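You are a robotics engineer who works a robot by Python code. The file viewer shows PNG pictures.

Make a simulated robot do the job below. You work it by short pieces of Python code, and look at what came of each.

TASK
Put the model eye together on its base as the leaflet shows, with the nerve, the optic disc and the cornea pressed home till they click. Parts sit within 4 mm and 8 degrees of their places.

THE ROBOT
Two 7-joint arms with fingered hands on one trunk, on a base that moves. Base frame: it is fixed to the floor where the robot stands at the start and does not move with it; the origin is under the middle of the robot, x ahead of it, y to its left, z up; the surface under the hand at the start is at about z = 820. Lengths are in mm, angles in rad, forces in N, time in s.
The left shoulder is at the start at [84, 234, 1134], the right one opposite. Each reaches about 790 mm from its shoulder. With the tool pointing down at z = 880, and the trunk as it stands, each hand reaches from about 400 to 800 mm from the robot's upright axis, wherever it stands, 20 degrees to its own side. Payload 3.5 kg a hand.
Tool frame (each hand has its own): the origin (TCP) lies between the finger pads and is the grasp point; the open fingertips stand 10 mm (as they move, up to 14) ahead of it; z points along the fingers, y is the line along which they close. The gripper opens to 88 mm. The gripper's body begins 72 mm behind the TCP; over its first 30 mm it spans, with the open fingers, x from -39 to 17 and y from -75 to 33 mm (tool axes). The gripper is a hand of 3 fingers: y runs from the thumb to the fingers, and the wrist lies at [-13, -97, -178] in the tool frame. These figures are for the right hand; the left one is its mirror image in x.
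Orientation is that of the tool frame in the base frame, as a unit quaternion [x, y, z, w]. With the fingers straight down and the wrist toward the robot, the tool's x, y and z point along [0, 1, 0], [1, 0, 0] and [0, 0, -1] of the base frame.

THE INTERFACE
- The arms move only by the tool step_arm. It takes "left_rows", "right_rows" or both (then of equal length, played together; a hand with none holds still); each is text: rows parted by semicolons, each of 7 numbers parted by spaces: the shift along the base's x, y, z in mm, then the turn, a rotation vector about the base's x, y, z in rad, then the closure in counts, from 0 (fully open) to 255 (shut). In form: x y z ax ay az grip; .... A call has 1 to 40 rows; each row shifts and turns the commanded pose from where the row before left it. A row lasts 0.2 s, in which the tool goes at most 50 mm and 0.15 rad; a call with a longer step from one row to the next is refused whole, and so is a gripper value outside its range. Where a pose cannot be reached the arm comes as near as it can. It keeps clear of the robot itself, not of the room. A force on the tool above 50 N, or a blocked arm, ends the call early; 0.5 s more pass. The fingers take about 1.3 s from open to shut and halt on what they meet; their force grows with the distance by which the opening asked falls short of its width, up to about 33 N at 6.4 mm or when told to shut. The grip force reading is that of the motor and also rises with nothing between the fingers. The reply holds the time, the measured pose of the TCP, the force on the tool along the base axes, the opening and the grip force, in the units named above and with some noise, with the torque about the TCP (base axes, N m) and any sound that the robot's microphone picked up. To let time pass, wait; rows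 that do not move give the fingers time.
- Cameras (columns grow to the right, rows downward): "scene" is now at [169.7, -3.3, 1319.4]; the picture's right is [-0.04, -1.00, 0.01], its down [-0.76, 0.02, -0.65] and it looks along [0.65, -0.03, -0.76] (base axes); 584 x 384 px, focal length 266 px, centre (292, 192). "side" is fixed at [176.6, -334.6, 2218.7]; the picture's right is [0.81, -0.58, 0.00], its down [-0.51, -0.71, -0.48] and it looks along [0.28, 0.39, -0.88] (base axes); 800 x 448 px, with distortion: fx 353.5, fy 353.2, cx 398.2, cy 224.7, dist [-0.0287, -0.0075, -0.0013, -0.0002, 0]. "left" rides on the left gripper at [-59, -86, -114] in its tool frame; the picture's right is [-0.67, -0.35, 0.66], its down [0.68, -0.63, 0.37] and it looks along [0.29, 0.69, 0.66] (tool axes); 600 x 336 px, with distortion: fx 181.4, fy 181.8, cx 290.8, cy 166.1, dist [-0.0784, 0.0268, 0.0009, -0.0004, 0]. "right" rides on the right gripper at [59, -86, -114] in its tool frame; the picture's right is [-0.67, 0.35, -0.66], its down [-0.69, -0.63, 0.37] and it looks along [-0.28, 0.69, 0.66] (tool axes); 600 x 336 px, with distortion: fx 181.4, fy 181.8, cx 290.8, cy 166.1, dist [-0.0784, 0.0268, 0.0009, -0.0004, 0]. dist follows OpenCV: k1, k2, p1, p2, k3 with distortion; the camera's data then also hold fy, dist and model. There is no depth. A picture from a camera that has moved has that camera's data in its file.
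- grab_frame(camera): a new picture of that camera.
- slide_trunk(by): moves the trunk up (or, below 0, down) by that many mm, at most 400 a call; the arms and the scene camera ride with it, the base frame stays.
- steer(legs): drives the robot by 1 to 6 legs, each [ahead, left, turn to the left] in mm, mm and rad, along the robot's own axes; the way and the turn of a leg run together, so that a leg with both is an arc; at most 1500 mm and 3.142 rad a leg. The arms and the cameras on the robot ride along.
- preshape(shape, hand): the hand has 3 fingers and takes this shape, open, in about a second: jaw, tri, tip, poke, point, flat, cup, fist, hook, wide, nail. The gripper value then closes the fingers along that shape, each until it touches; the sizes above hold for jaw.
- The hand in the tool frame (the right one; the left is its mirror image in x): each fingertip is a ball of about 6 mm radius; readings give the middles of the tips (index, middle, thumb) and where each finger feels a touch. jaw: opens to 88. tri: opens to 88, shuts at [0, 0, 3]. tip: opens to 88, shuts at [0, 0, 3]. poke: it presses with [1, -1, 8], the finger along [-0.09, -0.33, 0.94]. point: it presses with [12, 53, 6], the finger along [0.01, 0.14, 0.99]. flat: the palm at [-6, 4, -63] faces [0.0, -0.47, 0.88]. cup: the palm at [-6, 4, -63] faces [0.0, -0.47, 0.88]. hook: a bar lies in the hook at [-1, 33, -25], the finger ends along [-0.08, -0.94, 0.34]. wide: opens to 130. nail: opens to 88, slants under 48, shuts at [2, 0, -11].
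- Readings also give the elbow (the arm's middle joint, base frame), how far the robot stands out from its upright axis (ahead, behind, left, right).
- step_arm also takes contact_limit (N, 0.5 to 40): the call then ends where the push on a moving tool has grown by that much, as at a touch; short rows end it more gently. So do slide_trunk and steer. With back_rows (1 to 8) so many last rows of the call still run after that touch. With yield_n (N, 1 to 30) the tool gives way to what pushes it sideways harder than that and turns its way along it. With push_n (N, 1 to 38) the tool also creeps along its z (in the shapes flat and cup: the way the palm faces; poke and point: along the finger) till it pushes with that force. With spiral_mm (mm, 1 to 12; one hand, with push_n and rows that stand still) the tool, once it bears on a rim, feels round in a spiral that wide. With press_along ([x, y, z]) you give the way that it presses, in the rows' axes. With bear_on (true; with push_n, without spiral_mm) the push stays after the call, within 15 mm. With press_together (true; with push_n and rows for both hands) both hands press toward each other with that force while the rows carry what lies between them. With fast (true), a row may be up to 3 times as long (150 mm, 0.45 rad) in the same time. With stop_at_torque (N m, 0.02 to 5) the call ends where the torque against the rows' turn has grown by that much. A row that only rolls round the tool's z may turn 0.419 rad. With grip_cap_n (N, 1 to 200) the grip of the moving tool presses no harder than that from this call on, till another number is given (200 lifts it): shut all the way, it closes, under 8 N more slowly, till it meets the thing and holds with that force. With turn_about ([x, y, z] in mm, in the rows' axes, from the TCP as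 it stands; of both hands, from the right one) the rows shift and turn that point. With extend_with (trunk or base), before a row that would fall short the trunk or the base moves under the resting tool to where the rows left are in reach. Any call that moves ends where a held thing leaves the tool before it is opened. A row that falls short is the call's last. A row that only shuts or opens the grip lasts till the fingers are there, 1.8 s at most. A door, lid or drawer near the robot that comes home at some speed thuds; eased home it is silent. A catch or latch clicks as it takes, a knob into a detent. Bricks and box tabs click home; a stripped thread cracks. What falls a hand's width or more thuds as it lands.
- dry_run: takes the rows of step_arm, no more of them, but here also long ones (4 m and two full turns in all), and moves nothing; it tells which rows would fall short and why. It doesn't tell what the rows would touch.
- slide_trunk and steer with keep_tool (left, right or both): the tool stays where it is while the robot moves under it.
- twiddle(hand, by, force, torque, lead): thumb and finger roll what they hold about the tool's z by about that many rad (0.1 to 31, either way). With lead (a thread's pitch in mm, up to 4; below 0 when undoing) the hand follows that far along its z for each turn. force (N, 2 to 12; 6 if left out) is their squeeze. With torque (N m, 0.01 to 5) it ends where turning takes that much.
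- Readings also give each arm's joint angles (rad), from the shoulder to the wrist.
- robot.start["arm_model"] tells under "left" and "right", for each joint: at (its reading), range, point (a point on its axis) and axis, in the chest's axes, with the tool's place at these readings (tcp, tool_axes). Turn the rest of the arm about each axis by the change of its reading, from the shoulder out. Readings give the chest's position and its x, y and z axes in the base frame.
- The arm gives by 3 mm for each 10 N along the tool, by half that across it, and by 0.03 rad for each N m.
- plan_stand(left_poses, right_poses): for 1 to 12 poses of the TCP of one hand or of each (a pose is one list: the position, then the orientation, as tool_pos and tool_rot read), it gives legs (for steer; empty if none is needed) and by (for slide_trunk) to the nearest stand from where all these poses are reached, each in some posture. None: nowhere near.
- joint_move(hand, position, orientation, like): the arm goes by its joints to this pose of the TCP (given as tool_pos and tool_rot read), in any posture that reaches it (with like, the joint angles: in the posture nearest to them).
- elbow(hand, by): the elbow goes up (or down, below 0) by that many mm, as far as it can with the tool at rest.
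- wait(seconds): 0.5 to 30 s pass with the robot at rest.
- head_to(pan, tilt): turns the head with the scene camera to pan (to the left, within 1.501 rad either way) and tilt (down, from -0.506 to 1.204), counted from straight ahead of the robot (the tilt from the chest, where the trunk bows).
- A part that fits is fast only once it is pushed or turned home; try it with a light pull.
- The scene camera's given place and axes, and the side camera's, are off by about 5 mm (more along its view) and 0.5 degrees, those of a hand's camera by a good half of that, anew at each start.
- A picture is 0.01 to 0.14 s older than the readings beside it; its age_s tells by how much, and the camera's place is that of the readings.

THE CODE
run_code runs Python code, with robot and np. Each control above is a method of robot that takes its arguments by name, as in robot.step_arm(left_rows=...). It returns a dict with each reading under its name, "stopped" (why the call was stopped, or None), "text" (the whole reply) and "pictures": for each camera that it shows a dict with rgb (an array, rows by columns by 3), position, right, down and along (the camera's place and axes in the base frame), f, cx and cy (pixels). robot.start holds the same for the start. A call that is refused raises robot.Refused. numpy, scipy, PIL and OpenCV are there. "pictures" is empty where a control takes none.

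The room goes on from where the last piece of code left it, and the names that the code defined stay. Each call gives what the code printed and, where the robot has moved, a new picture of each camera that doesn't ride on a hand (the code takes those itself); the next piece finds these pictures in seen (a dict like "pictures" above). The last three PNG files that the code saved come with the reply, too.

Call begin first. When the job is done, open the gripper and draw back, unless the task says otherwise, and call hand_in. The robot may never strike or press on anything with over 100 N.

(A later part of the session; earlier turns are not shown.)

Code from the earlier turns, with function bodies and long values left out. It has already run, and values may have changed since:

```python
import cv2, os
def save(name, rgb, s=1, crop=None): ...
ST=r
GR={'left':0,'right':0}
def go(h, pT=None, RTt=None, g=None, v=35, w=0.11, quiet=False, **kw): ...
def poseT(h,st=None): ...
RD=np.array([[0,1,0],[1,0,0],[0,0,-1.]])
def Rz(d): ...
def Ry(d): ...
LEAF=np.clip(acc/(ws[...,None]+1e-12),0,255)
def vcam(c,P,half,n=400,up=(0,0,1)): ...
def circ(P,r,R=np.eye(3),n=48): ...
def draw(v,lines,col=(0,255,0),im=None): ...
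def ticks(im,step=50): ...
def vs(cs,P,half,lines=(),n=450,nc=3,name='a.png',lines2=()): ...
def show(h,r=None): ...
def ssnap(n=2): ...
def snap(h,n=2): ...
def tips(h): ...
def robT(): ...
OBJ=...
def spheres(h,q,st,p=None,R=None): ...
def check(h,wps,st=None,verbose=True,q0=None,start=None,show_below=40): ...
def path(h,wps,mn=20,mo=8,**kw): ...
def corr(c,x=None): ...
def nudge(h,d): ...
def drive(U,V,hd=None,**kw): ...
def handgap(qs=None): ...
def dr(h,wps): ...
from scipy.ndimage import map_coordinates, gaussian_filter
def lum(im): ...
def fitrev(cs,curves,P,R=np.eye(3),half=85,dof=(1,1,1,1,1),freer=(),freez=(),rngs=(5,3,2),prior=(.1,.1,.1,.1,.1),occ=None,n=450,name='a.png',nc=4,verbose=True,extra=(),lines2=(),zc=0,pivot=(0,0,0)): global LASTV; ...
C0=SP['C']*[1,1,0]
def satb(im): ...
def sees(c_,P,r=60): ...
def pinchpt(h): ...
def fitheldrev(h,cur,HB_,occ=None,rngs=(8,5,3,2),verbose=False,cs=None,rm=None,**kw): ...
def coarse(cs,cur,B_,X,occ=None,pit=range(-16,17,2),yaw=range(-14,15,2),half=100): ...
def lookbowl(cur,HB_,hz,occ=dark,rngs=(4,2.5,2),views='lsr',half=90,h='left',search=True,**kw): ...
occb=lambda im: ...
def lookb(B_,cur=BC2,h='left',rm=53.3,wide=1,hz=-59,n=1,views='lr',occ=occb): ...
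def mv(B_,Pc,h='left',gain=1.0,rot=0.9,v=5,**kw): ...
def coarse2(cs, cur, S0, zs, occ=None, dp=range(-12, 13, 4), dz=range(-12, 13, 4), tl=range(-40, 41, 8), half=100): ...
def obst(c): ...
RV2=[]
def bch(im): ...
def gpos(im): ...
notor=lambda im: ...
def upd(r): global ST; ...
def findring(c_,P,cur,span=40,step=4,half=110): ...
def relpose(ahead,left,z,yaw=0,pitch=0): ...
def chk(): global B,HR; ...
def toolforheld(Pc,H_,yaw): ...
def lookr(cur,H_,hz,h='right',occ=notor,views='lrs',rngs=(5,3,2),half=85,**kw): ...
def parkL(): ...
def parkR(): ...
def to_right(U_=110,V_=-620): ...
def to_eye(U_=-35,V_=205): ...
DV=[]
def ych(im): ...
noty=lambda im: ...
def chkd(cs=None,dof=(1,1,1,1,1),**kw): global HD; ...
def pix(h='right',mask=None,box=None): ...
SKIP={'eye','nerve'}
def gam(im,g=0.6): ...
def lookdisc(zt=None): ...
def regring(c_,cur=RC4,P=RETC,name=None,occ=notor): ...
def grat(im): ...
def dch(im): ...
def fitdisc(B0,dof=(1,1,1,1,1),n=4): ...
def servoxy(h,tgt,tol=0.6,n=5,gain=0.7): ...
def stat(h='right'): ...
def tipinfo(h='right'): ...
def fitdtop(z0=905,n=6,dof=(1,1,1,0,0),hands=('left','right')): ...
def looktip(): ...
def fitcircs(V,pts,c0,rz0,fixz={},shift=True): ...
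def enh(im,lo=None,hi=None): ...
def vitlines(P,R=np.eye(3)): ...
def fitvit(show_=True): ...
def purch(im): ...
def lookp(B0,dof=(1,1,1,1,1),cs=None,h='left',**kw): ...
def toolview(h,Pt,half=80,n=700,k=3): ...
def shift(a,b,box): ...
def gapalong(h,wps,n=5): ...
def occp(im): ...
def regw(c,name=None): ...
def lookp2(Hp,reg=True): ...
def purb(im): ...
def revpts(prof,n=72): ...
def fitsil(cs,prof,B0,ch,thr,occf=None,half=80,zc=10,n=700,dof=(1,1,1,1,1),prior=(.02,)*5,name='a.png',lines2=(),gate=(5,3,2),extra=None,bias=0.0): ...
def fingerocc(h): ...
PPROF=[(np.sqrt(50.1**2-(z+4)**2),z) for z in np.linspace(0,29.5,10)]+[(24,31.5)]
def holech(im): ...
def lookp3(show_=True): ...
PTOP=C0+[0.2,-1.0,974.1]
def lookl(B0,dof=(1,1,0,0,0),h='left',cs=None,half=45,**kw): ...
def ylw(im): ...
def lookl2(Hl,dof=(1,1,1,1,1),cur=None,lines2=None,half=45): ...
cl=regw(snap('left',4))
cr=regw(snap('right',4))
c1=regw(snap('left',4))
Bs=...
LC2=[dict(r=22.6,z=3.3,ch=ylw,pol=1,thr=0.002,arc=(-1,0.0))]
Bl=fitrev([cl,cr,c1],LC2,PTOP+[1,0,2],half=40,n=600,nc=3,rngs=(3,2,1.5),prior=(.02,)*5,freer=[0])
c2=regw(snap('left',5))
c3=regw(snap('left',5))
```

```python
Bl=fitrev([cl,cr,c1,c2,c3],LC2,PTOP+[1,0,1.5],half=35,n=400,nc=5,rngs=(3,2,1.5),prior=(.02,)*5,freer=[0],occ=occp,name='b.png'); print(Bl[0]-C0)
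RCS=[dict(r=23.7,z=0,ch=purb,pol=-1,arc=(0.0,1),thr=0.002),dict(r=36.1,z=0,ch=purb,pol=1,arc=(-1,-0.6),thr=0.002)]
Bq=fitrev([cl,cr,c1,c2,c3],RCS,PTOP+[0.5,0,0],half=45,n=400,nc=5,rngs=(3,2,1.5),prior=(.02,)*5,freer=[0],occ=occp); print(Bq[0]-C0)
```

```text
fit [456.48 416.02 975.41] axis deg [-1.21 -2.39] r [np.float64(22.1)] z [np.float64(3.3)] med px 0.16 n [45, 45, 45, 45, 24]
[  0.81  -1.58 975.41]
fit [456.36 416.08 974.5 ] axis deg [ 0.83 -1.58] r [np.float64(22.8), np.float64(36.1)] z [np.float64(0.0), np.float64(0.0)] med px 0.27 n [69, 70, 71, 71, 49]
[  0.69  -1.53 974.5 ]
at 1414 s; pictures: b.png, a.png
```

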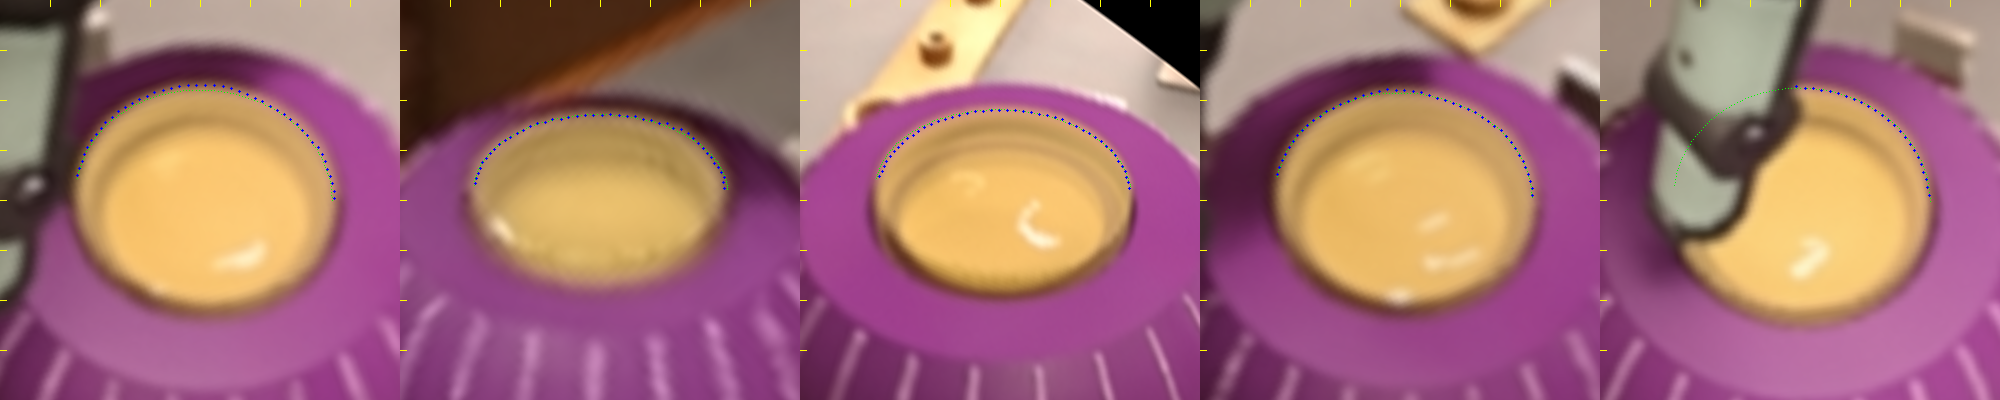

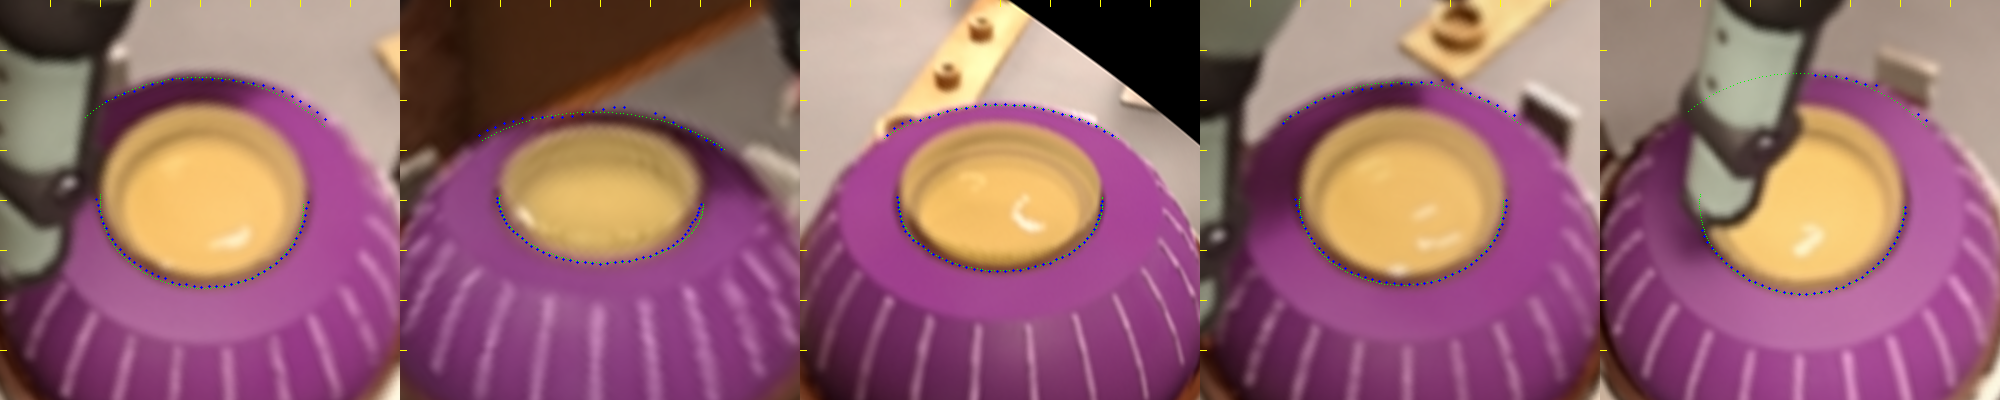

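```python
PTOP=C0+[0.75,-1.55,974.3]
IR=np.array([290,490,0.])
for yaw in (-45,-20,-70):
    Ri=Rz(yaw)@RD; print(yaw)
    w=[(np.array([380,470,1020.]),Ri),(IR+[0,0,950],Ri),(IR+[0,0,832],Ri)]
    check('left',w); dr('left',w)
```

```text
-45
[ 380.  470. 1020.] ik 0.000 {'eye': (19, 'finger')} elb [  75.  574. 1355.] q [-0.    1.98 -0.45  1.96  2.68 -0.6  -0.95]
[290. 490. 950.] ik 0.001 {'mS': (30, 'finger'), 'eye': (10, 'finger')} elb [  37.  577. 1348.] q [ 1.19  2.05 -1.99  2.08  2.82 -0.43 -1.5 ]
[290. 490. 832.] ik 0.048 {'iris': (9, 'finger'), 'sock': (34, 'finger'), 'ftable': (2, 'finger')} elb [  42.  595. 1232.] q [-0.2   1.59 -0.64  1.82  2.54 -0.37 -1.43]
every row is in reach
-20
[ 380.  470. 1020.] ik 0.002 {'eye': (19, 'finger')} elb [  69.  564. 1380.] q [ 0.15  2.08 -0.65  2.15  1.86 -0.27  0.05]
[290. 490. 950.] ik 0.000 {'mS': (36, 'finger'), 'eye': (10, 'finger')} elb [  66.  562. 1385.] q [ 0.02  2.13 -0.96  2.23  1.7   0.19 -0.22]
[290. 490. 832.] ik 0.001 {'iris': (9, 'finger'), 'sock': (34, 'finger'), 'ftable': (2, 'finger')} elb [  59.  595. 1257.] q [-0.01  1.69 -0.98  1.98  2.38  0.16 -1.14]
every row is in reach
-70
[ 380.  470. 1020.] ik 0.000 {'eye': (19, 'finger')} elb [  80.  591. 1283.] q [ 0.1   1.72 -0.33  1.78  2.64 -1.18 -0.98]
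[290. 490. 950.] ik 0.000 {'mS': (31, 'finger'), 'eye': (16, 'finger')} elb [  38.  589. 1309.] q [-0.78  1.79  0.17  1.87  2.75 -0.89 -1.46]
[290. 490. 832.] ik 0.001 {'counter': (35, 'wrist'), 'iris': (9, 'finger'), 'ftable': (2, 'finger')} elb [  41.  591. 1194.] q [-0.16  1.45 -0.48  1.67  2.44 -0.9  -1.43]
every row is in reach
at 1414 s; pictures: scene, side
```

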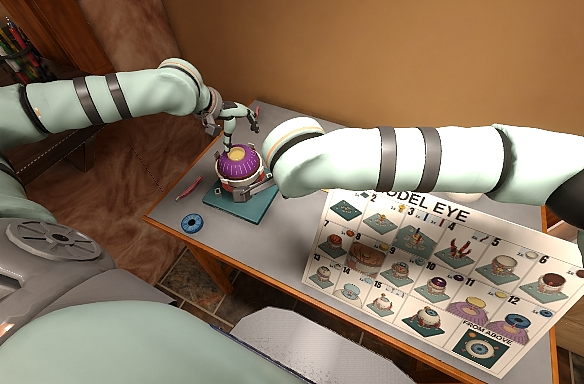

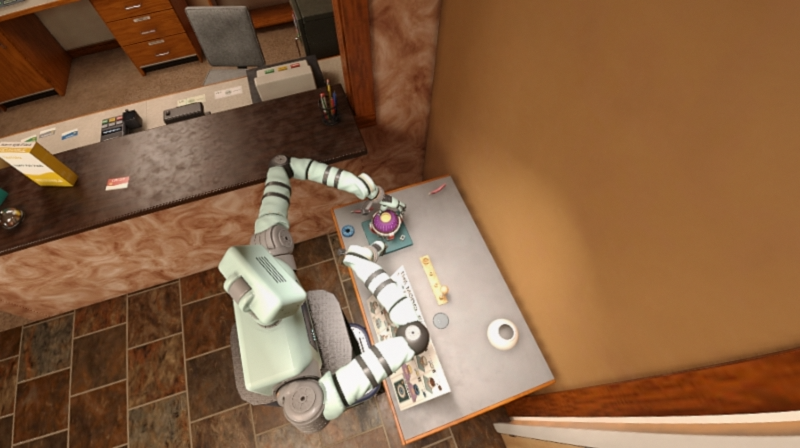

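```python
print([(c['hand'],np.round(c['position'])) for c in DV],[(c['hand'],np.round(c['position'])) for c in RV2])
V=vs((DV+RV2)[:6],np.array([742,-142,850.]),75,n=600,nc=3)
save('b.png',cv2.resize(LEAF[700:1000,20:470],None,fx=3,fy=3,interpolation=cv2.INTER_CUBIC))
```

```text
[('right', array([ 602., -319., 1016.])), ('right', array([ 575., -381.,  928.])), ('right', array([ 523., -222., 1028.])), ('right', array([ 549., -205., 1026.]))] [('right', array([ 508., -290., 1243.])), ('right', array([ 529., -319., 1117.])), ('right', array([ 564., -297., 1074.])), ('scene', array([ 166., -543., 1456.]))]
at 1414 s; pictures: a.png, b.png
```

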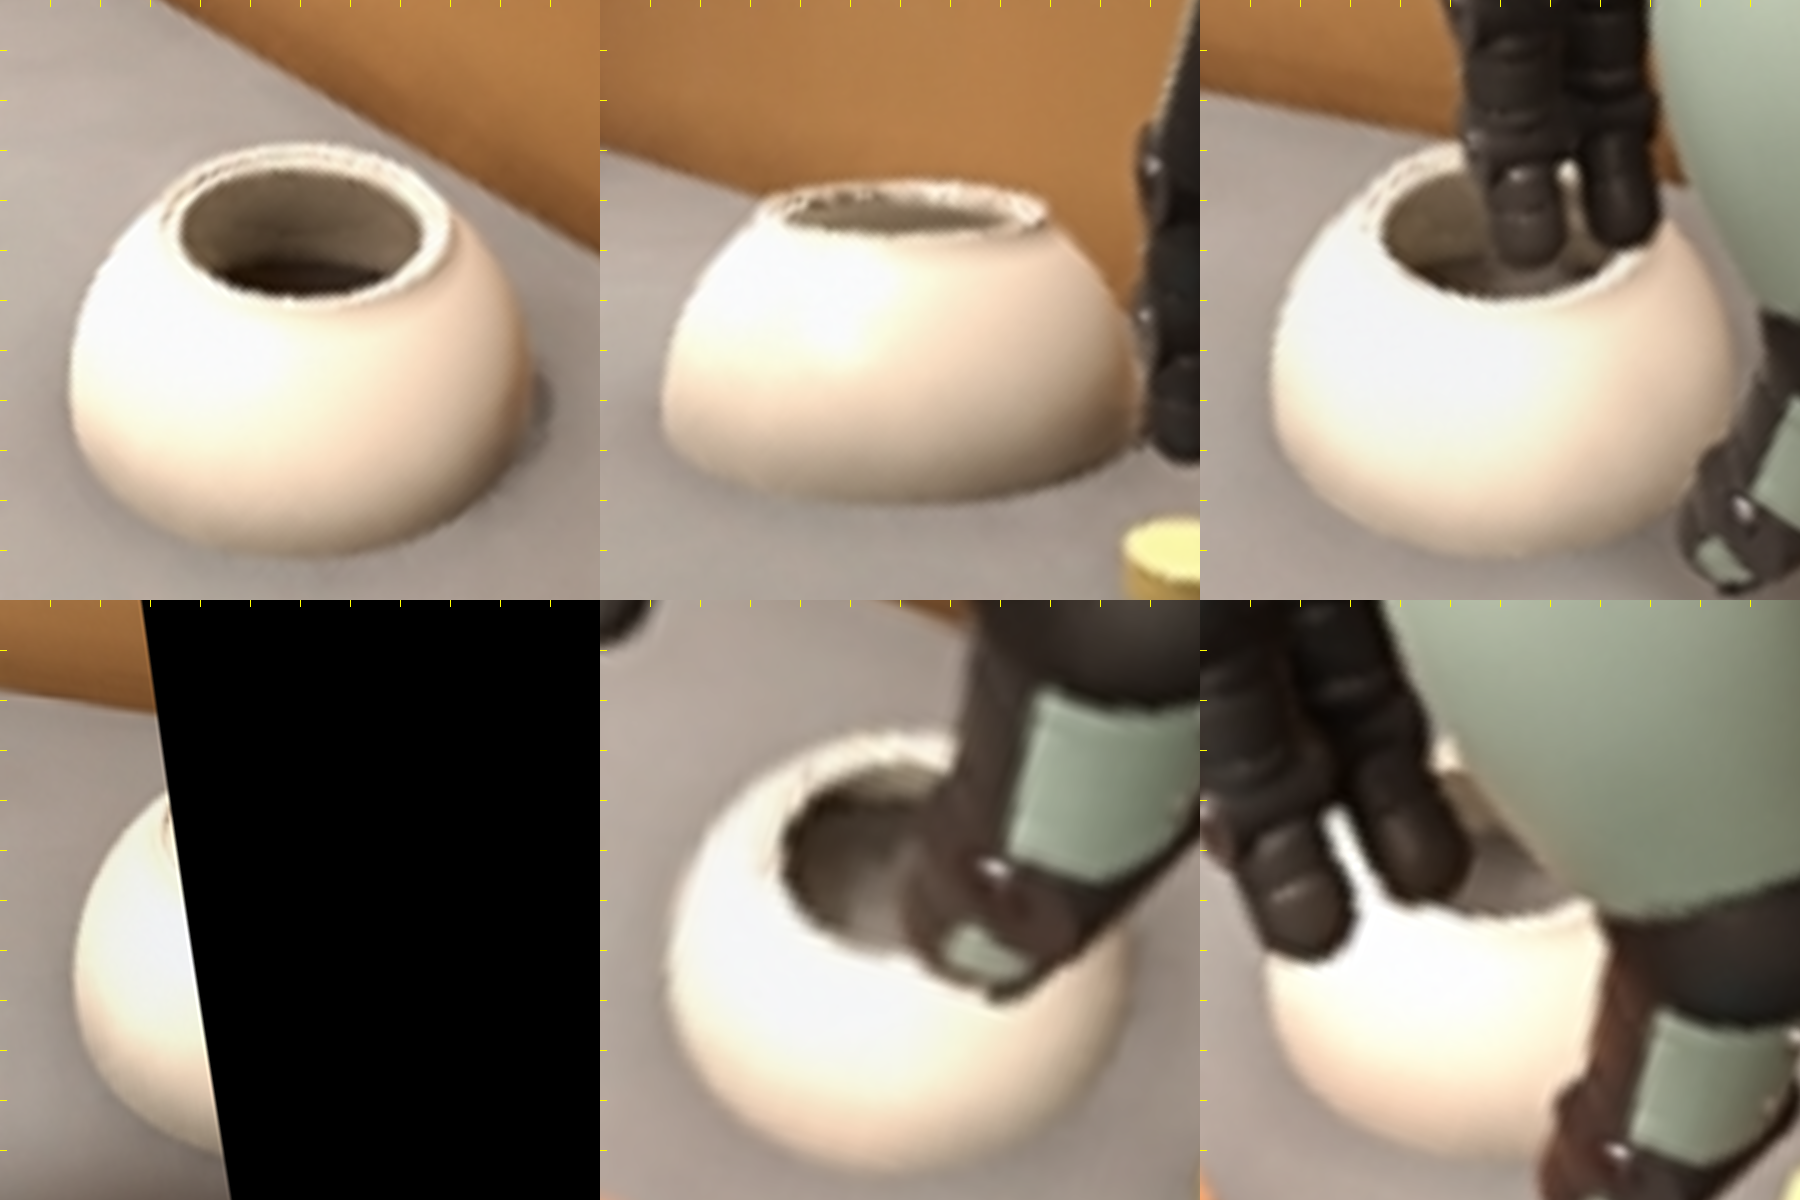

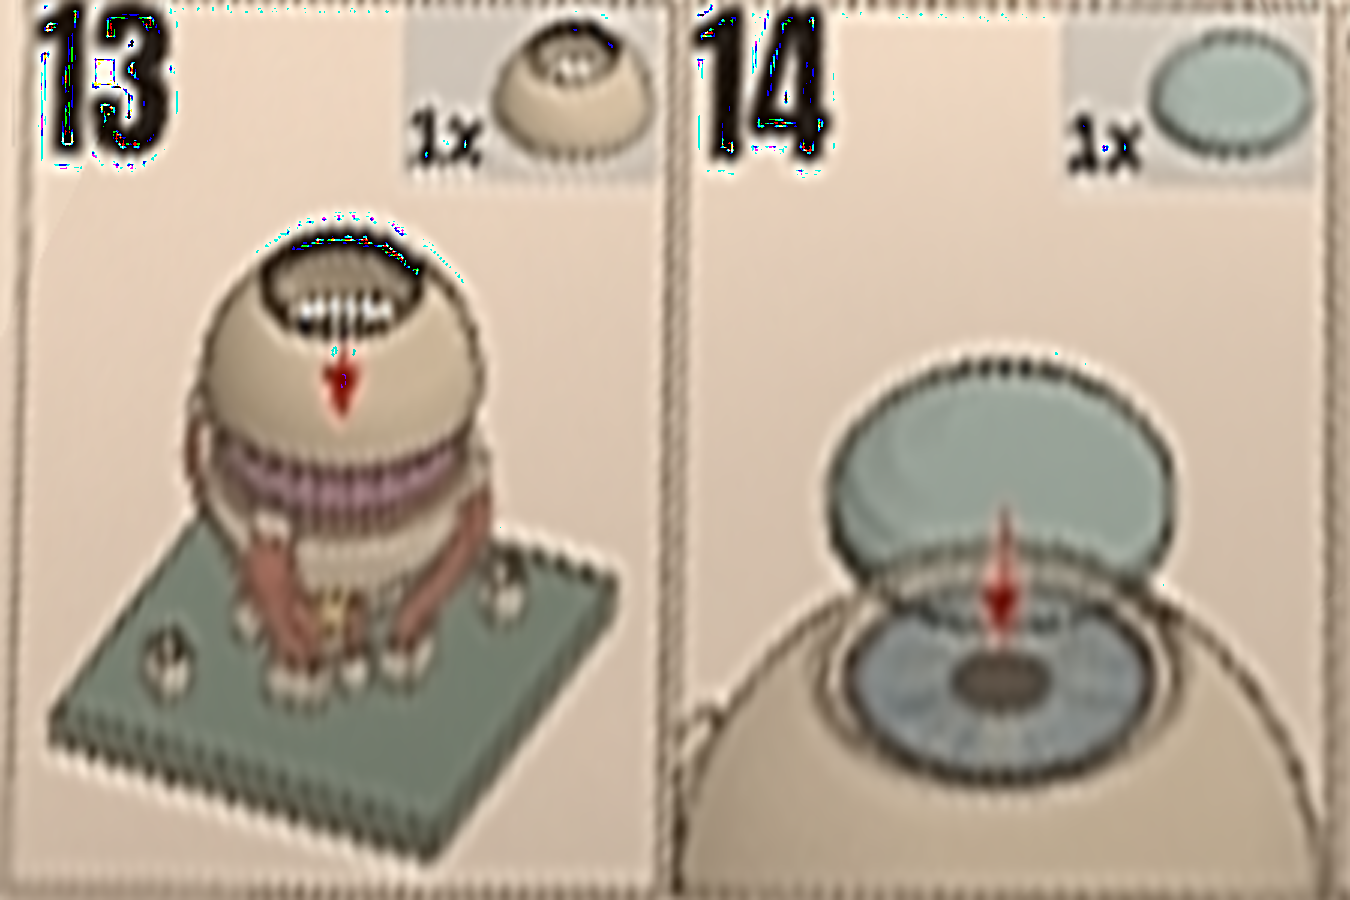

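```python
p,R=poseT('right'); path('right',[(np.r_[p[:2],1200],R),(np.array([400,60,1220.]),Rz(20)@RD)],v=30)
path('left',[(np.array([490,330,1130.]),Rz(-10)@Ry(-15)@RD)],v=25); print(ST['left_joint angles'])
upd(robot.elbow(hand='left',by=-200)); show('left'); print(ST['stands out'],ST['left_joint angles'],handgap())
```

```text
right T [ 397.85   58.93 1220.7 ] F [-0.06  0.92  0.2 ] open 19.1 gf 0.1 elb [ 338. -275. 1376.]  
left T [ 485.99  330.04 1134.9 ] F [-0.74  0.41  0.2 ] open 79.1 gf 0.0 elb [ 155.  576. 1257.]  
[0.698, 1.497, -0.508, 2.264, 1.285, -1.213, 1.258]
left T [ 485.94  329.51 1134.5 ] F [-0.12 -0.66  0.7 ] open 79.1 gf 0.1 elb [ 204.  468. 1058.]  
[523.0, 253.0, 490.0, 382.0] [0.494, 0.672, 0.126, 2.251, 1.405, -2.087, 1.037] (np.float64(194.04546026131771), 'cam', 'finger')
at 1421 s; pictures: scene, side
```

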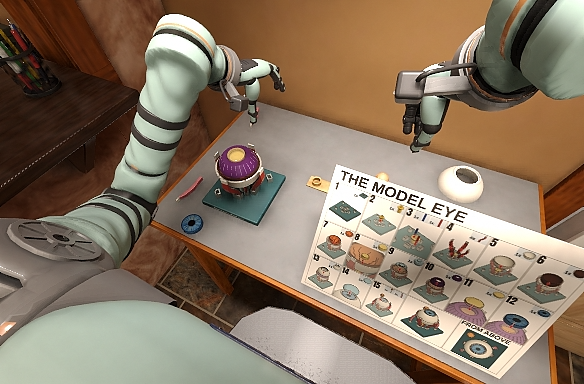

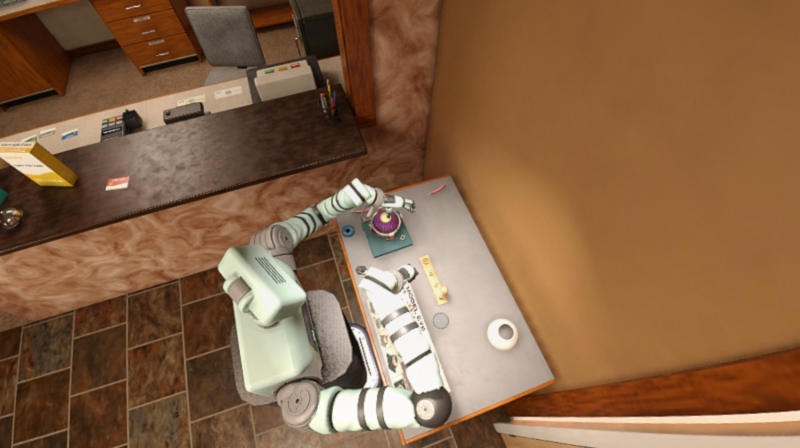

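```python
upd(robot.elbow(hand='left',by=-50)); show('left'); print(ST['stands out'],ST['left_joint angles'])
if ST['stands out'][2]>400:
    upd(robot.elbow(hand='left',by=-20)); show('left'); print(ST['stands out'],ST['left_joint angles'])
assert ST['stands out'][2]<415
drive(-35,52); drive(-35,205,0); show('left'); show('right')
```

```text
left T [ 488.02  328.45 1133.6 ] F [-0.02 -0.63  0.  ] open 79.1 gf 0.0 elb [ 231.  372. 1020.]  
[524.0, 253.0, 382.0, 382.0] [0.569, 0.321, 0.307, 2.255, 1.403, -2.44, 0.944]
robot [-33.76  48.13   0.07]  
robot [-36.33 211.97   0.47]  
left T [ 428.1   491.67 1133.3 ] F [-0.49 -0.46  0.2 ] open 79.1 gf 0.0 elb [ 171.  536. 1021.]  
right T [ 340.96  220.33 1220.6 ] F [-0.74 -0.32 -0.4 ] open 19.1 gf 0.1 elb [ 279. -114. 1376.]
at 1425 s; pictures: scene, side
```

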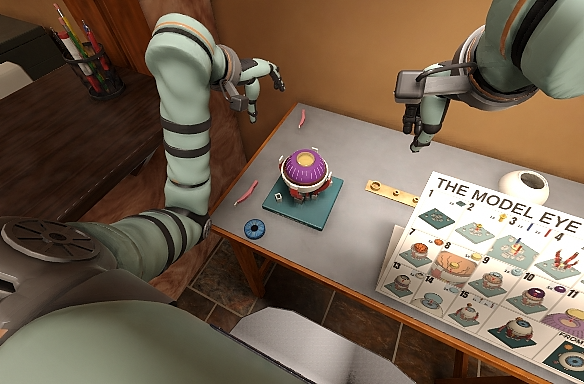

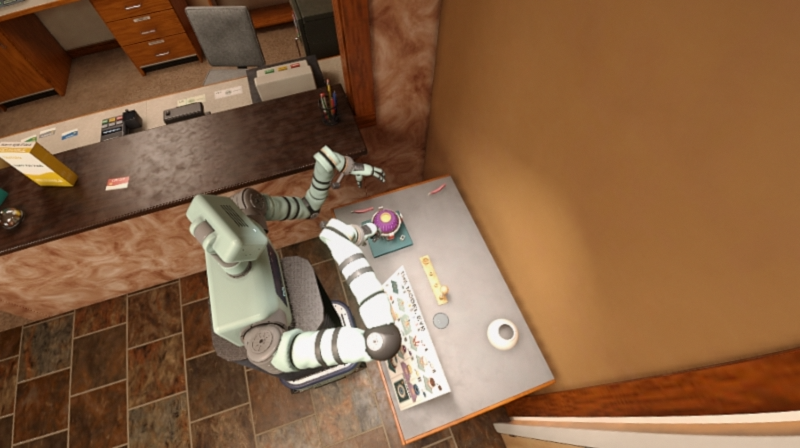

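```python
wl=[(np.array([450,520,1060.]),Rz(-20)@RD),(np.array([445,551,1040.]),Rz(-25)@RD)]
check('left',wl); path('left',wl,v=25,mn=22); GR['right']=20
for yaw in (60,75,90):
    Ri=Rz(yaw)@RD; print(yaw)
    w=[(np.array([330,380,1080.]),Ri),(IR+[0,0,950],Ri),(IR+[0,0,832],Ri)]
    check('right',w); dr('right',w); gapalong('right',w)
```

```text
[ 450.  520. 1060.] ik 0.000 {} elb [ 171.  548. 1024.] q [ 0.57  0.36  0.31  1.93  1.49 -2.43  0.69]
[ 445.  551. 1040.] ik 0.000 {} elb [ 159.  557. 1019.] q [ 0.53  0.38  0.4   1.87  1.53 -2.38  0.49]
left T [ 445.96  551.03 1039.7 ] F [ 0.1   0.03 -0.1 ] open 79.1 gf 0.0 elb [ 158.  558. 1021.]  
60
[ 330.  380. 1080.] ik 0.000 {} elb [ 307.    5. 1223.] q [ 1.46  0.27 -1.15  1.75  1.43 -1.44  1.15]
[290. 490. 950.] ik 0.000 {} elb [ 253.  113. 1154.] q [ 1.33 -0.17 -1.34  1.27  1.08 -1.2   1.1 ]
[290. 490. 832.] ik 0.000 {'iris': (-7, 'finger'), 'ftable': (2, 'finger')} elb [ 213.  129. 1104.] q [ 1.15 -0.29 -1.52  0.94  0.89 -0.87  0.95]
right hand would fall short: row 3 (row 3: the arm would meet the robot's body; short by 11.0 mm and 0.0 rad; the last pose is in reach with the trunk moved by -50.0 mm; with extend_with the robot looks for a place from which the rows are in reach)
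min gap (40, 'upper', 'cam', [290.0, 490.0, 926.0])
75
[ 330.  380. 1080.] ik 0.000 {} elb [ 304.    1. 1205.] q [ 1.4   0.26 -1.08  1.69  1.55 -1.39  0.74]
[290. 490. 950.] ik 0.000 {} elb [ 250.  106. 1140.] q [ 1.27 -0.16 -1.26  1.23  1.21 -1.13  0.64]
[290. 490. 832.] ik 0.000 {'iris': (-7, 'finger'), 'ftable': (2, 'finger')} elb [ 209.  125. 1095.] q [ 1.09 -0.29 -1.39  0.88  1.08 -0.81  0.38]
every row is in reach
min gap (55, 'fore', 'palm', [290.0, 490.0, 950.0])
90
[ 330.  380. 1080.] ik 0.000 {} elb [ 301.    6. 1193.] q [ 1.36  0.23 -1.01  1.59  1.73 -1.41  0.36]
[290. 490. 950.] ik 0.000 {} elb [ 245.  110. 1134.] q [ 1.23 -0.19 -1.17  1.13  1.41 -1.14  0.18]
[290. 490. 832.] ik 0.000 {'iris': (-7, 'finger'), 'mS': (35, 'flange'), 'ftable': (2, 'finger')} elb [ 199.  135. 1093.] q [ 1.06 -0.34 -1.25  0.74  1.35 -0.86 -0.2 ]
right hand would fall short: row 3 (row 3: the arm would meet the robot's body; short by 13.0 mm and 0.0 rad; the last pose is in reach with the trunk moved by -50.0 mm; with extend_with the robot looks for a place from which the rows are in reach)
min gap (54, 'fore', 'knuckle', [290.0, 490.0, 950.0])
at 1427 s; pictures: scene, side
```

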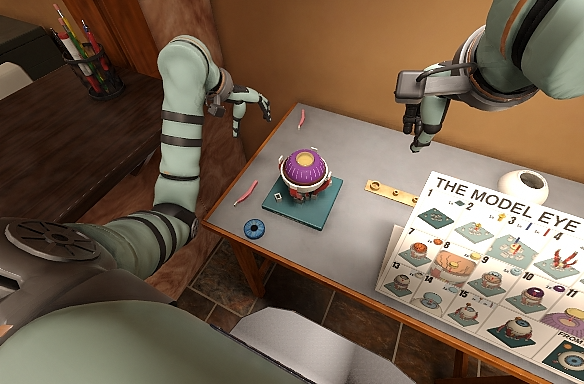

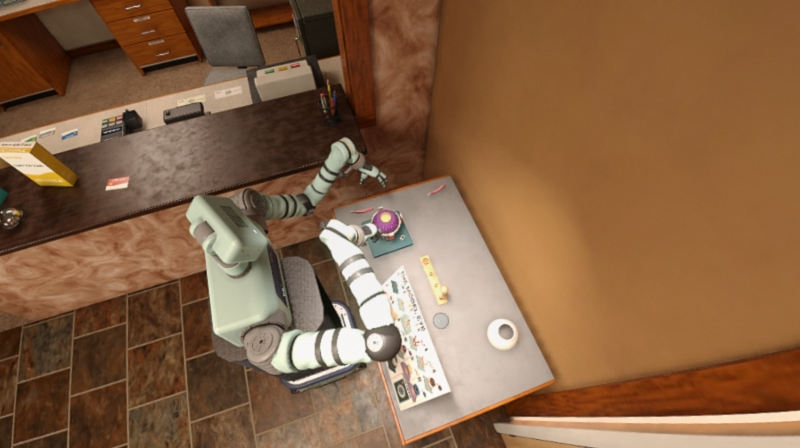

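```python
Ri=Rz(75)@RD
path('right',[(np.array([330,380,1080.]),Ri),(IR+[0,-25,990],Ri)],v=25)
upd(robot.slide_trunk(by=-40)); show('left'); show('right'); print(handgap())
upd(robot.wait(seconds=0.5)); IV=[snap('right',4)]
w=[(IR+[0,0,880],Ri),(IR+[0,0,831],Ri)]
check('right',w); dr('right',w); gapalong('right',w)
go('right',*w[0],v=15,quiet=True); upd(robot.wait(seconds=0.5)); IV.append(snap('right',4)); IV.append(ssnap(3))
V=vs(IV,IR+[0,0,826],45,n=600,nc=3)
```

```text
right T [289.68 465.42 989.9 ] F [-0.22  0.04 -0.2 ] open 77.2 gf 0.1 elb [ 271.   81. 1161.]  
left T [ 446.91  543.91 1015.3 ] F [-0.2  -0.37 -0.7 ] open 79.2 gf 0.1 elb [ 134.  626. 1026.] STOP the arm was blocked (left forearm on something outside, left, 1.04 m up); the commanded pose is now the measured one ['the left forearm leant on something, up to 91 N', 'stops so far: 1']
right T [290.03 465.63 969.6 ] F [ 0.47 -0.17  0.7 ] open 77.2 gf 0.0 elb [ 278.   78. 1139.] STOP the arm was blocked (left forearm on something outside, left, 1.04 m up); the commanded pose is now the measured one ['the left forearm leant on something, up to 91 N', 'stops so far: 1']
(np.float64(67.80207049661131), 'cam', 'palm')
[290. 490. 880.] ik 0.000 {'iris': (37, 'finger')} elb [ 241.  111. 1101.] q [ 1.21 -0.19 -1.34  1.13  1.13 -1.    0.58]
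[290. 490. 831.] ik 0.002 {'iris': (8, 'finger'), 'ftable': (1, 'finger')} elb [ 222.  120. 1082.] q [ 1.14 -0.25 -1.39  0.97  1.09 -0.86  0.47]
every row is in reach
min gap (72, 'cam', 'flange', [291.0, 471.0, 951.0])
at 1436 s; pictures: scene, side, a.png
```

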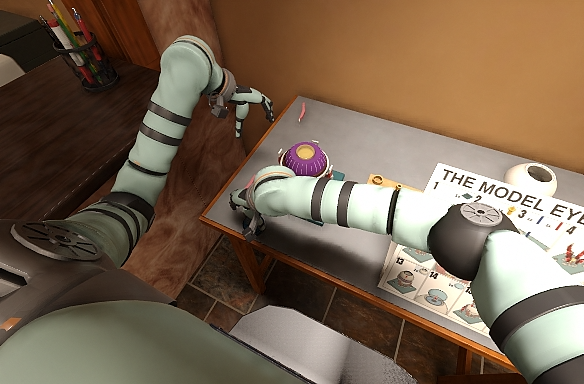

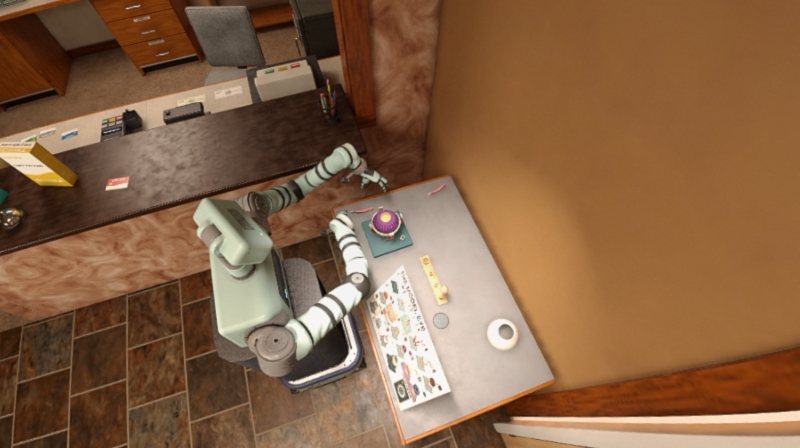

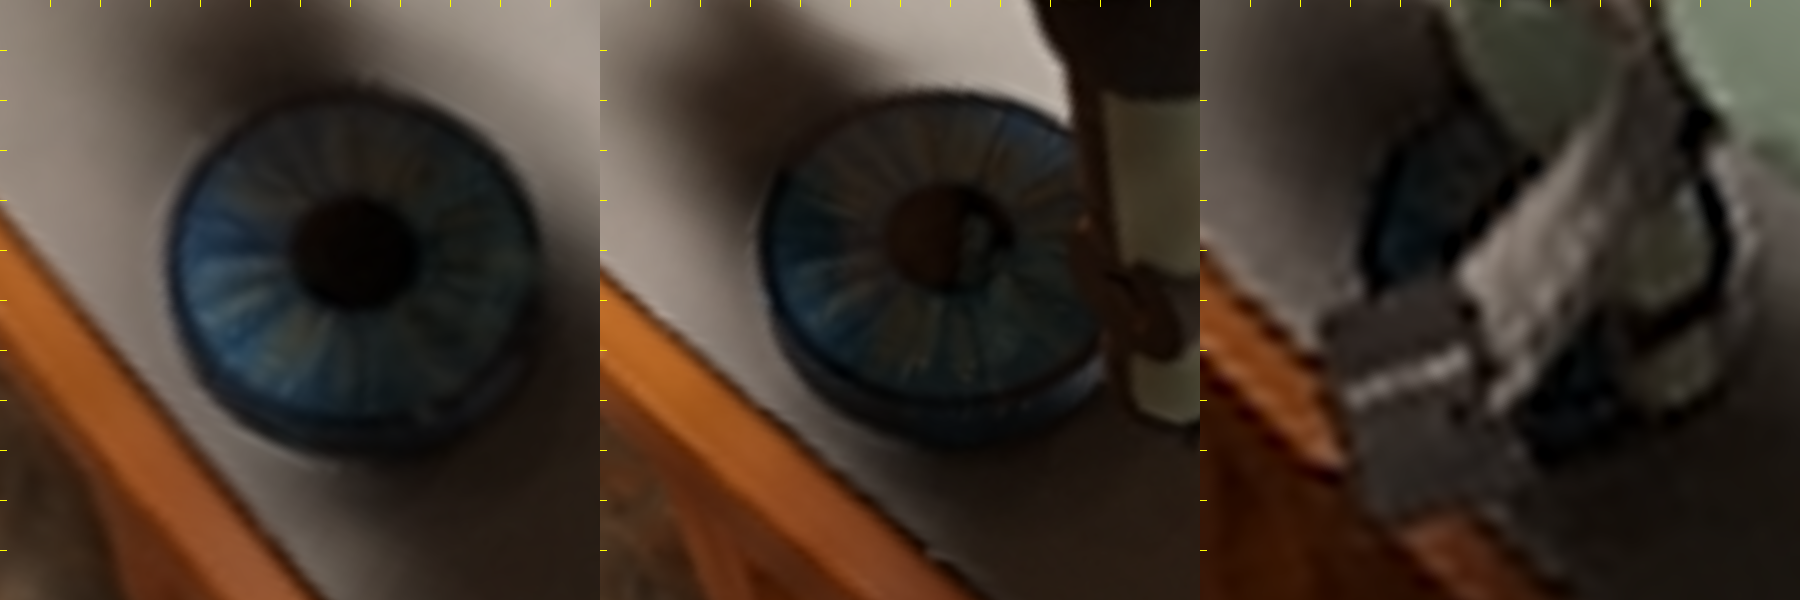

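```python
r=upd(robot.wait(seconds=0.5)); print(r['text'][:1800])
print(ST['left_joint angles'],ST['chest position'],robT())
S=spheres('left',ST['left_joint angles'],ST); print(sorted([(round(obst(c)['counter']-r_),nm) for c,r_,nm in S])[:4])
```

```text
time: 1437.0
left_tool_pos: [582.2, 396.9, 1016.8]
left_tool_rot: [0.911, 0.413, -0.001, -0.001]
left_contact_force: [-0.1, 0.3, 0.0]
left_mean force: [0.19, 0.14, -0.17]
left_torque: [0.01, -0.01, 0.0]
left_opening: 79.2
left_finger_force: 0.0
left_shape: jaw
left_fingertips: [[-5.5, 45.0, 4.1], [8.7, 44.8, 3.8], [0.0, -46.4, 3.3]]
left_joint angles: [0.445, 0.66, 0.166, 1.883, 1.552, -2.019, 0.513]
left_elbow: [304.6, 560.9, 1026.8]
right_tool_pos: [415.7, 387.3, 881.7]
right_tool_rot: [0.27, 0.963, 0.0, 0.0]
right_contact_force: [-0.5, 0.8, -0.5]
right_mean force: [-0.48, 0.2, -0.06]
right_torque: [0.02, 0.0, 0.0]
right_opening: 77.2
right_finger_force: 0.1
right_shape: jaw
right_fingertips: [[4.4, 46.1, 2.2], [-8.4, 45.4, 2.7], [0.2, -46.4, 1.8]]
right_joint angles: [1.393, -0.162, -1.534, 1.143, 1.23, -0.826, 0.693]
right_elbow: [283.2, 34.6, 1140.7]
trunk travel left (down, up): [-308.0, 146.0]
robot x, y, heading: [24.9, 213.4, -0.278]
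stands out: [549.0, 265.0, 487.0, 315.0]
chest position: [15.7, 215.6, 1231.9]
chest axes: [[0.9591, -0.2763, -0.061], [0.2767, 0.961, -0.002], [0.0592, -0.015, 0.9981]]
head pan, tilt: [0.45, 0.901]
stops so far: 1
[0.445, 0.66, 0.166, 1.883, 1.552, -2.019, 0.513] [15.7, 215.6, 1231.9] [-36.36 211.75   0.47]
[(0, 'upper'), (8, 'fore'), (12, 'fore'), (16, 'fore')]
at 1437 s; pictures: scene, side
```

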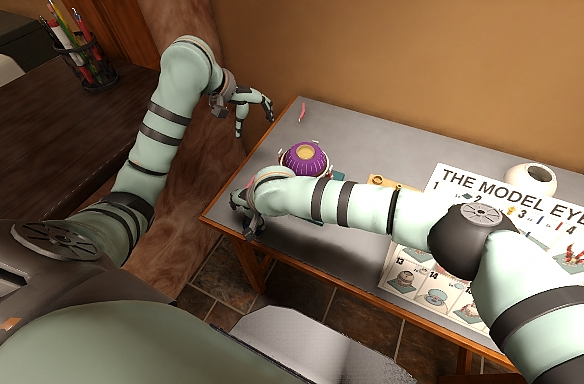

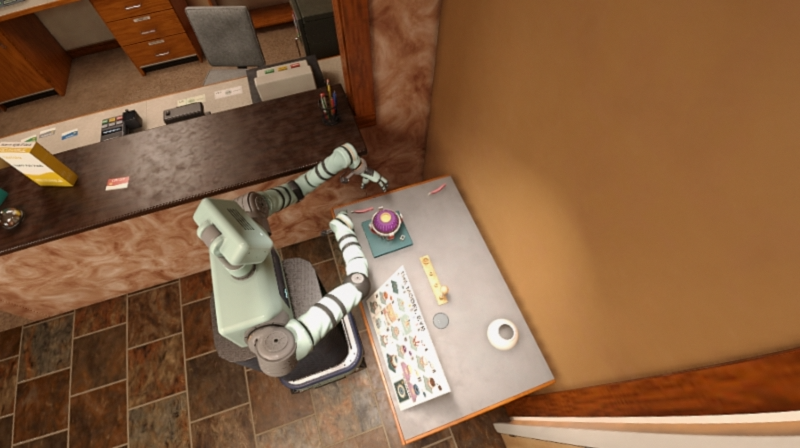

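```python
r=upd(robot.steer(legs=[[0,-25,0]])); print(r['stopped'],robT()); show('left'); show('right')
def cgap():
    S=spheres('left',ST['left_joint angles'],ST); return min((round(obst(c)['counter']-r_),nm) for c,r_,nm in S)
print(cgap())
r=upd(robot.elbow(hand='left',by=-12)); print(r['stopped']); show('left'); print(cgap(),ST['left_joint angles'],handgap())
```

```text
None [-33.62 187.54   0.36]
left T [ 447.86  516.98 1017.5 ] F [-0.39  0.62  0.1 ] open 79.2 gf 0.1 elb [ 133.  603. 1029.]  ['stops so far: 1']
right T [289.85 462.35 880.  ] F [-0.61  0.65  0.3 ] open 77.2 gf 0.2 elb [ 263.   92. 1140.]  ['stops so far: 1']
(27, 'upper')
None
left T [ 447.92  519.61 1016.7 ] F [-0.21 -0.69 -0.4 ] open 79.2 gf 0.0 elb [ 139.  591. 1021.]  ['stops so far: 1']
(36, 'upper') [0.454, 0.613, 0.199, 1.883, 1.545, -2.073, 0.51] (np.float64(87.12583420002625), 'cam', 'wrist')
at 1439 s; pictures: scene, side
```

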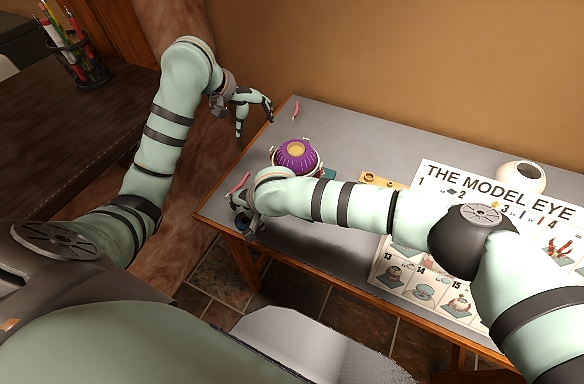

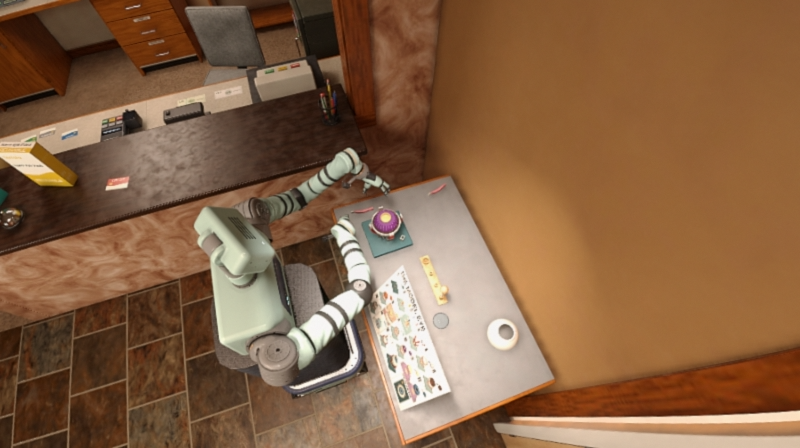

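```python
r=upd(robot.elbow(hand='left',by=-22)); print(r['stopped']); show('left'); print(cgap(),ST['left_joint angles'],handgap())
def blu(im):
    a=gaussian_filter(np.asarray(im,np.float32),(1.5,1.5,0)); return np.clip((a[...,2]-a[...,0])/(a.sum(-1)/3+8),-0.4,0.3)
pts={'top':[[(167,260),(541,250),(355,85),(352,428)],[(156,245),(352,90),(352,400)]],'base':[[(352,460)],[(352,450)]],'pupil':[[(291,252),(419,252),(355,193),(355,310)],[(287,238),(414,238),(350,184),(350,293)]]}
x=fitcircs(V[:2],pts,(296,484),{'top':(27,831),'base':(27,820),'pupil':(9.5,832)},fixz={'base':820})
IR=np.r_[x[:2],0]; OBJ['iris']=[x[0],x[1],28,833]
w=[(IR+[0,0,880],Ri),(IR+[0,0,831],Ri)]
check('right',w); dr('right',w); gapalong('right',w)
```

```text
None
left T [ 448.    520.05 1016.5 ] F [-0.18  1.3   1.1 ] open 79.2 gf 0.0 elb [ 156.  539. 1001.]  ['stops so far: 1']
(79, 'fore') [0.511, 0.405, 0.36, 1.887, 1.52, -2.328, 0.499] (np.float64(76.66495080463127), 'fore', 'palm')
centre [298.33 487.75] {'top': array([ 27.3, 836.6]), 'base': array([ 26.6, 820. ]), 'pupil': array([  9.4, 836. ])} rms 0.32
[298. 488. 880.] ik 0.000 {'iris': (38, 'finger')} elb [ 242.  117. 1140.] q [ 1.4  -0.27 -1.51  0.95  1.32 -0.8   0.55]
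[298. 488. 831.] ik 0.000 {'iris': (10, 'finger'), 'ftable': (1, 'finger')} elb [ 218.  130. 1113.] q [ 1.3  -0.35 -1.56  0.76  1.32 -0.69  0.39]
right hand would fall short: row 2 (row 2: the arm would meet the robot's body; short by 43.0 mm and 0.0 rad; the last pose is in reach with the trunk moved by -50.0 mm; with extend_with the robot looks for a place from which the rows are in reach)
min gap (64, 'upper', 'cam', [298.0, 488.0, 870.0])
at 1440 s; pictures: scene, side
```

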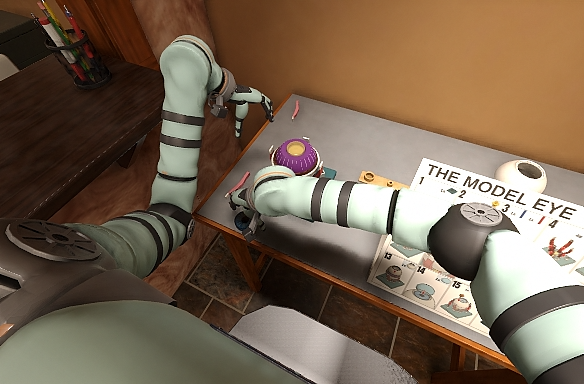

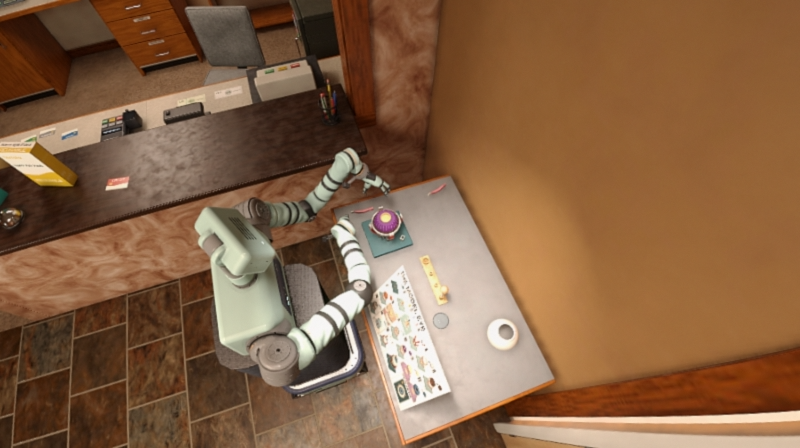

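```python
r=upd(robot.steer(legs=[[-15,25,0]])); print(r['stopped'],robT(),cgap()); show('left'); show('right')
w=[(IR+[0,0,880],Ri),(IR+[0,0,831],Ri)]
check('right',w); dr('right',w); gapalong('right',w)
for yaw in (68,82):
    dr('right',[(IR+[0,0,880],Rz(yaw)@RD),(IR+[0,0,831],Rz(yaw)@RD)])
```

```text
None [-49.11 207.58   0.7 ] (52, 'fore')
left T [ 430.87  547.42 1016.  ] F [-0.21  0.36 -0.1 ] open 79.2 gf 0.1 elb [141. 564. 998.]  ['stops so far: 1']
right T [272.39 490.88 879.4 ] F [-0.26 -0.18  0.  ] open 77.2 gf 0.1 elb [ 248.  114. 1139.]  ['stops so far: 1']
[298. 488. 880.] ik 0.002 {'iris': (39, 'finger')} elb [ 245.  117. 1143.] q [ 1.4  -0.16 -1.51  1.06  1.32 -0.79  0.55]
[298. 488. 831.] ik 0.000 {'iris': (10, 'finger'), 'ftable': (1, 'finger')} elb [ 224.  129. 1115.] q [ 1.3  -0.24 -1.56  0.89  1.31 -0.69  0.42]
every row is in reach
min gap (80, 'fore', 'palm', [278.0, 490.0, 880.0])
every row is in reach
every row is in reach
at 1441 s; pictures: scene, side
```

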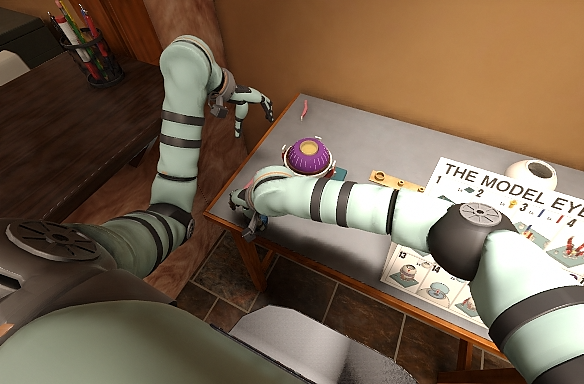

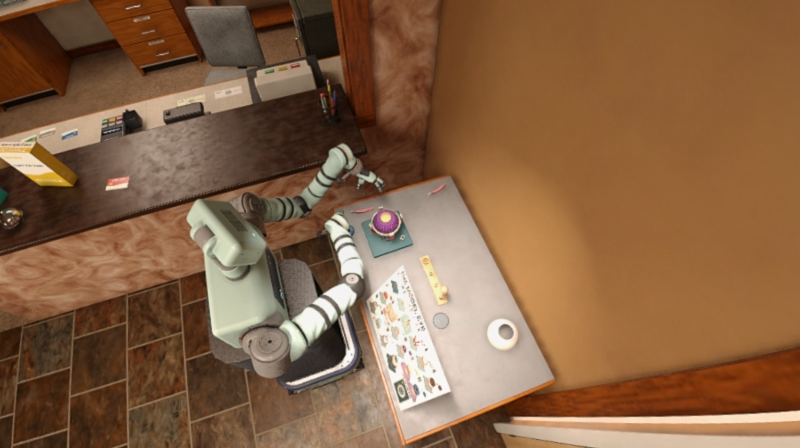

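```python
SKIP.add('iris')
pt=IR-Ri@np.array([-1.5,0,0])
go('right',pt+[0,0,875],Ri,g=40,v=12,quiet=True); go('right',pt+[0,0,846],Ri,v=7,quiet=True,contact_limit=3); show('right'); print(cgap())
upd(robot.wait(seconds=0.5)); c=snap('right',4)
def irl(P,h=14): return [circ(P+[0,0,h],27.2),circ(P,27.2),circ(P+[0,0,h],9.4)]
V=[vcam(corr(c),IR+[0,0,828],48,750)]
save('a.png',ticks(draw(V[0],[circ(t,6) for t in tips('right')],(255,0,255),draw(V[0],irl(IR+[0,0,820],15),im=gam(V[0]['rgb'])))))
```

```text
right T [297.17 487.43 845.8 ] F [-0.72 -0.73 -0.2 ] open 72.6 gf 0.1 elb [ 232.  120. 1120.]  ['stops so far: 1']
(54, 'fore')
at 1445 s; pictures: scene, side, a.png
```

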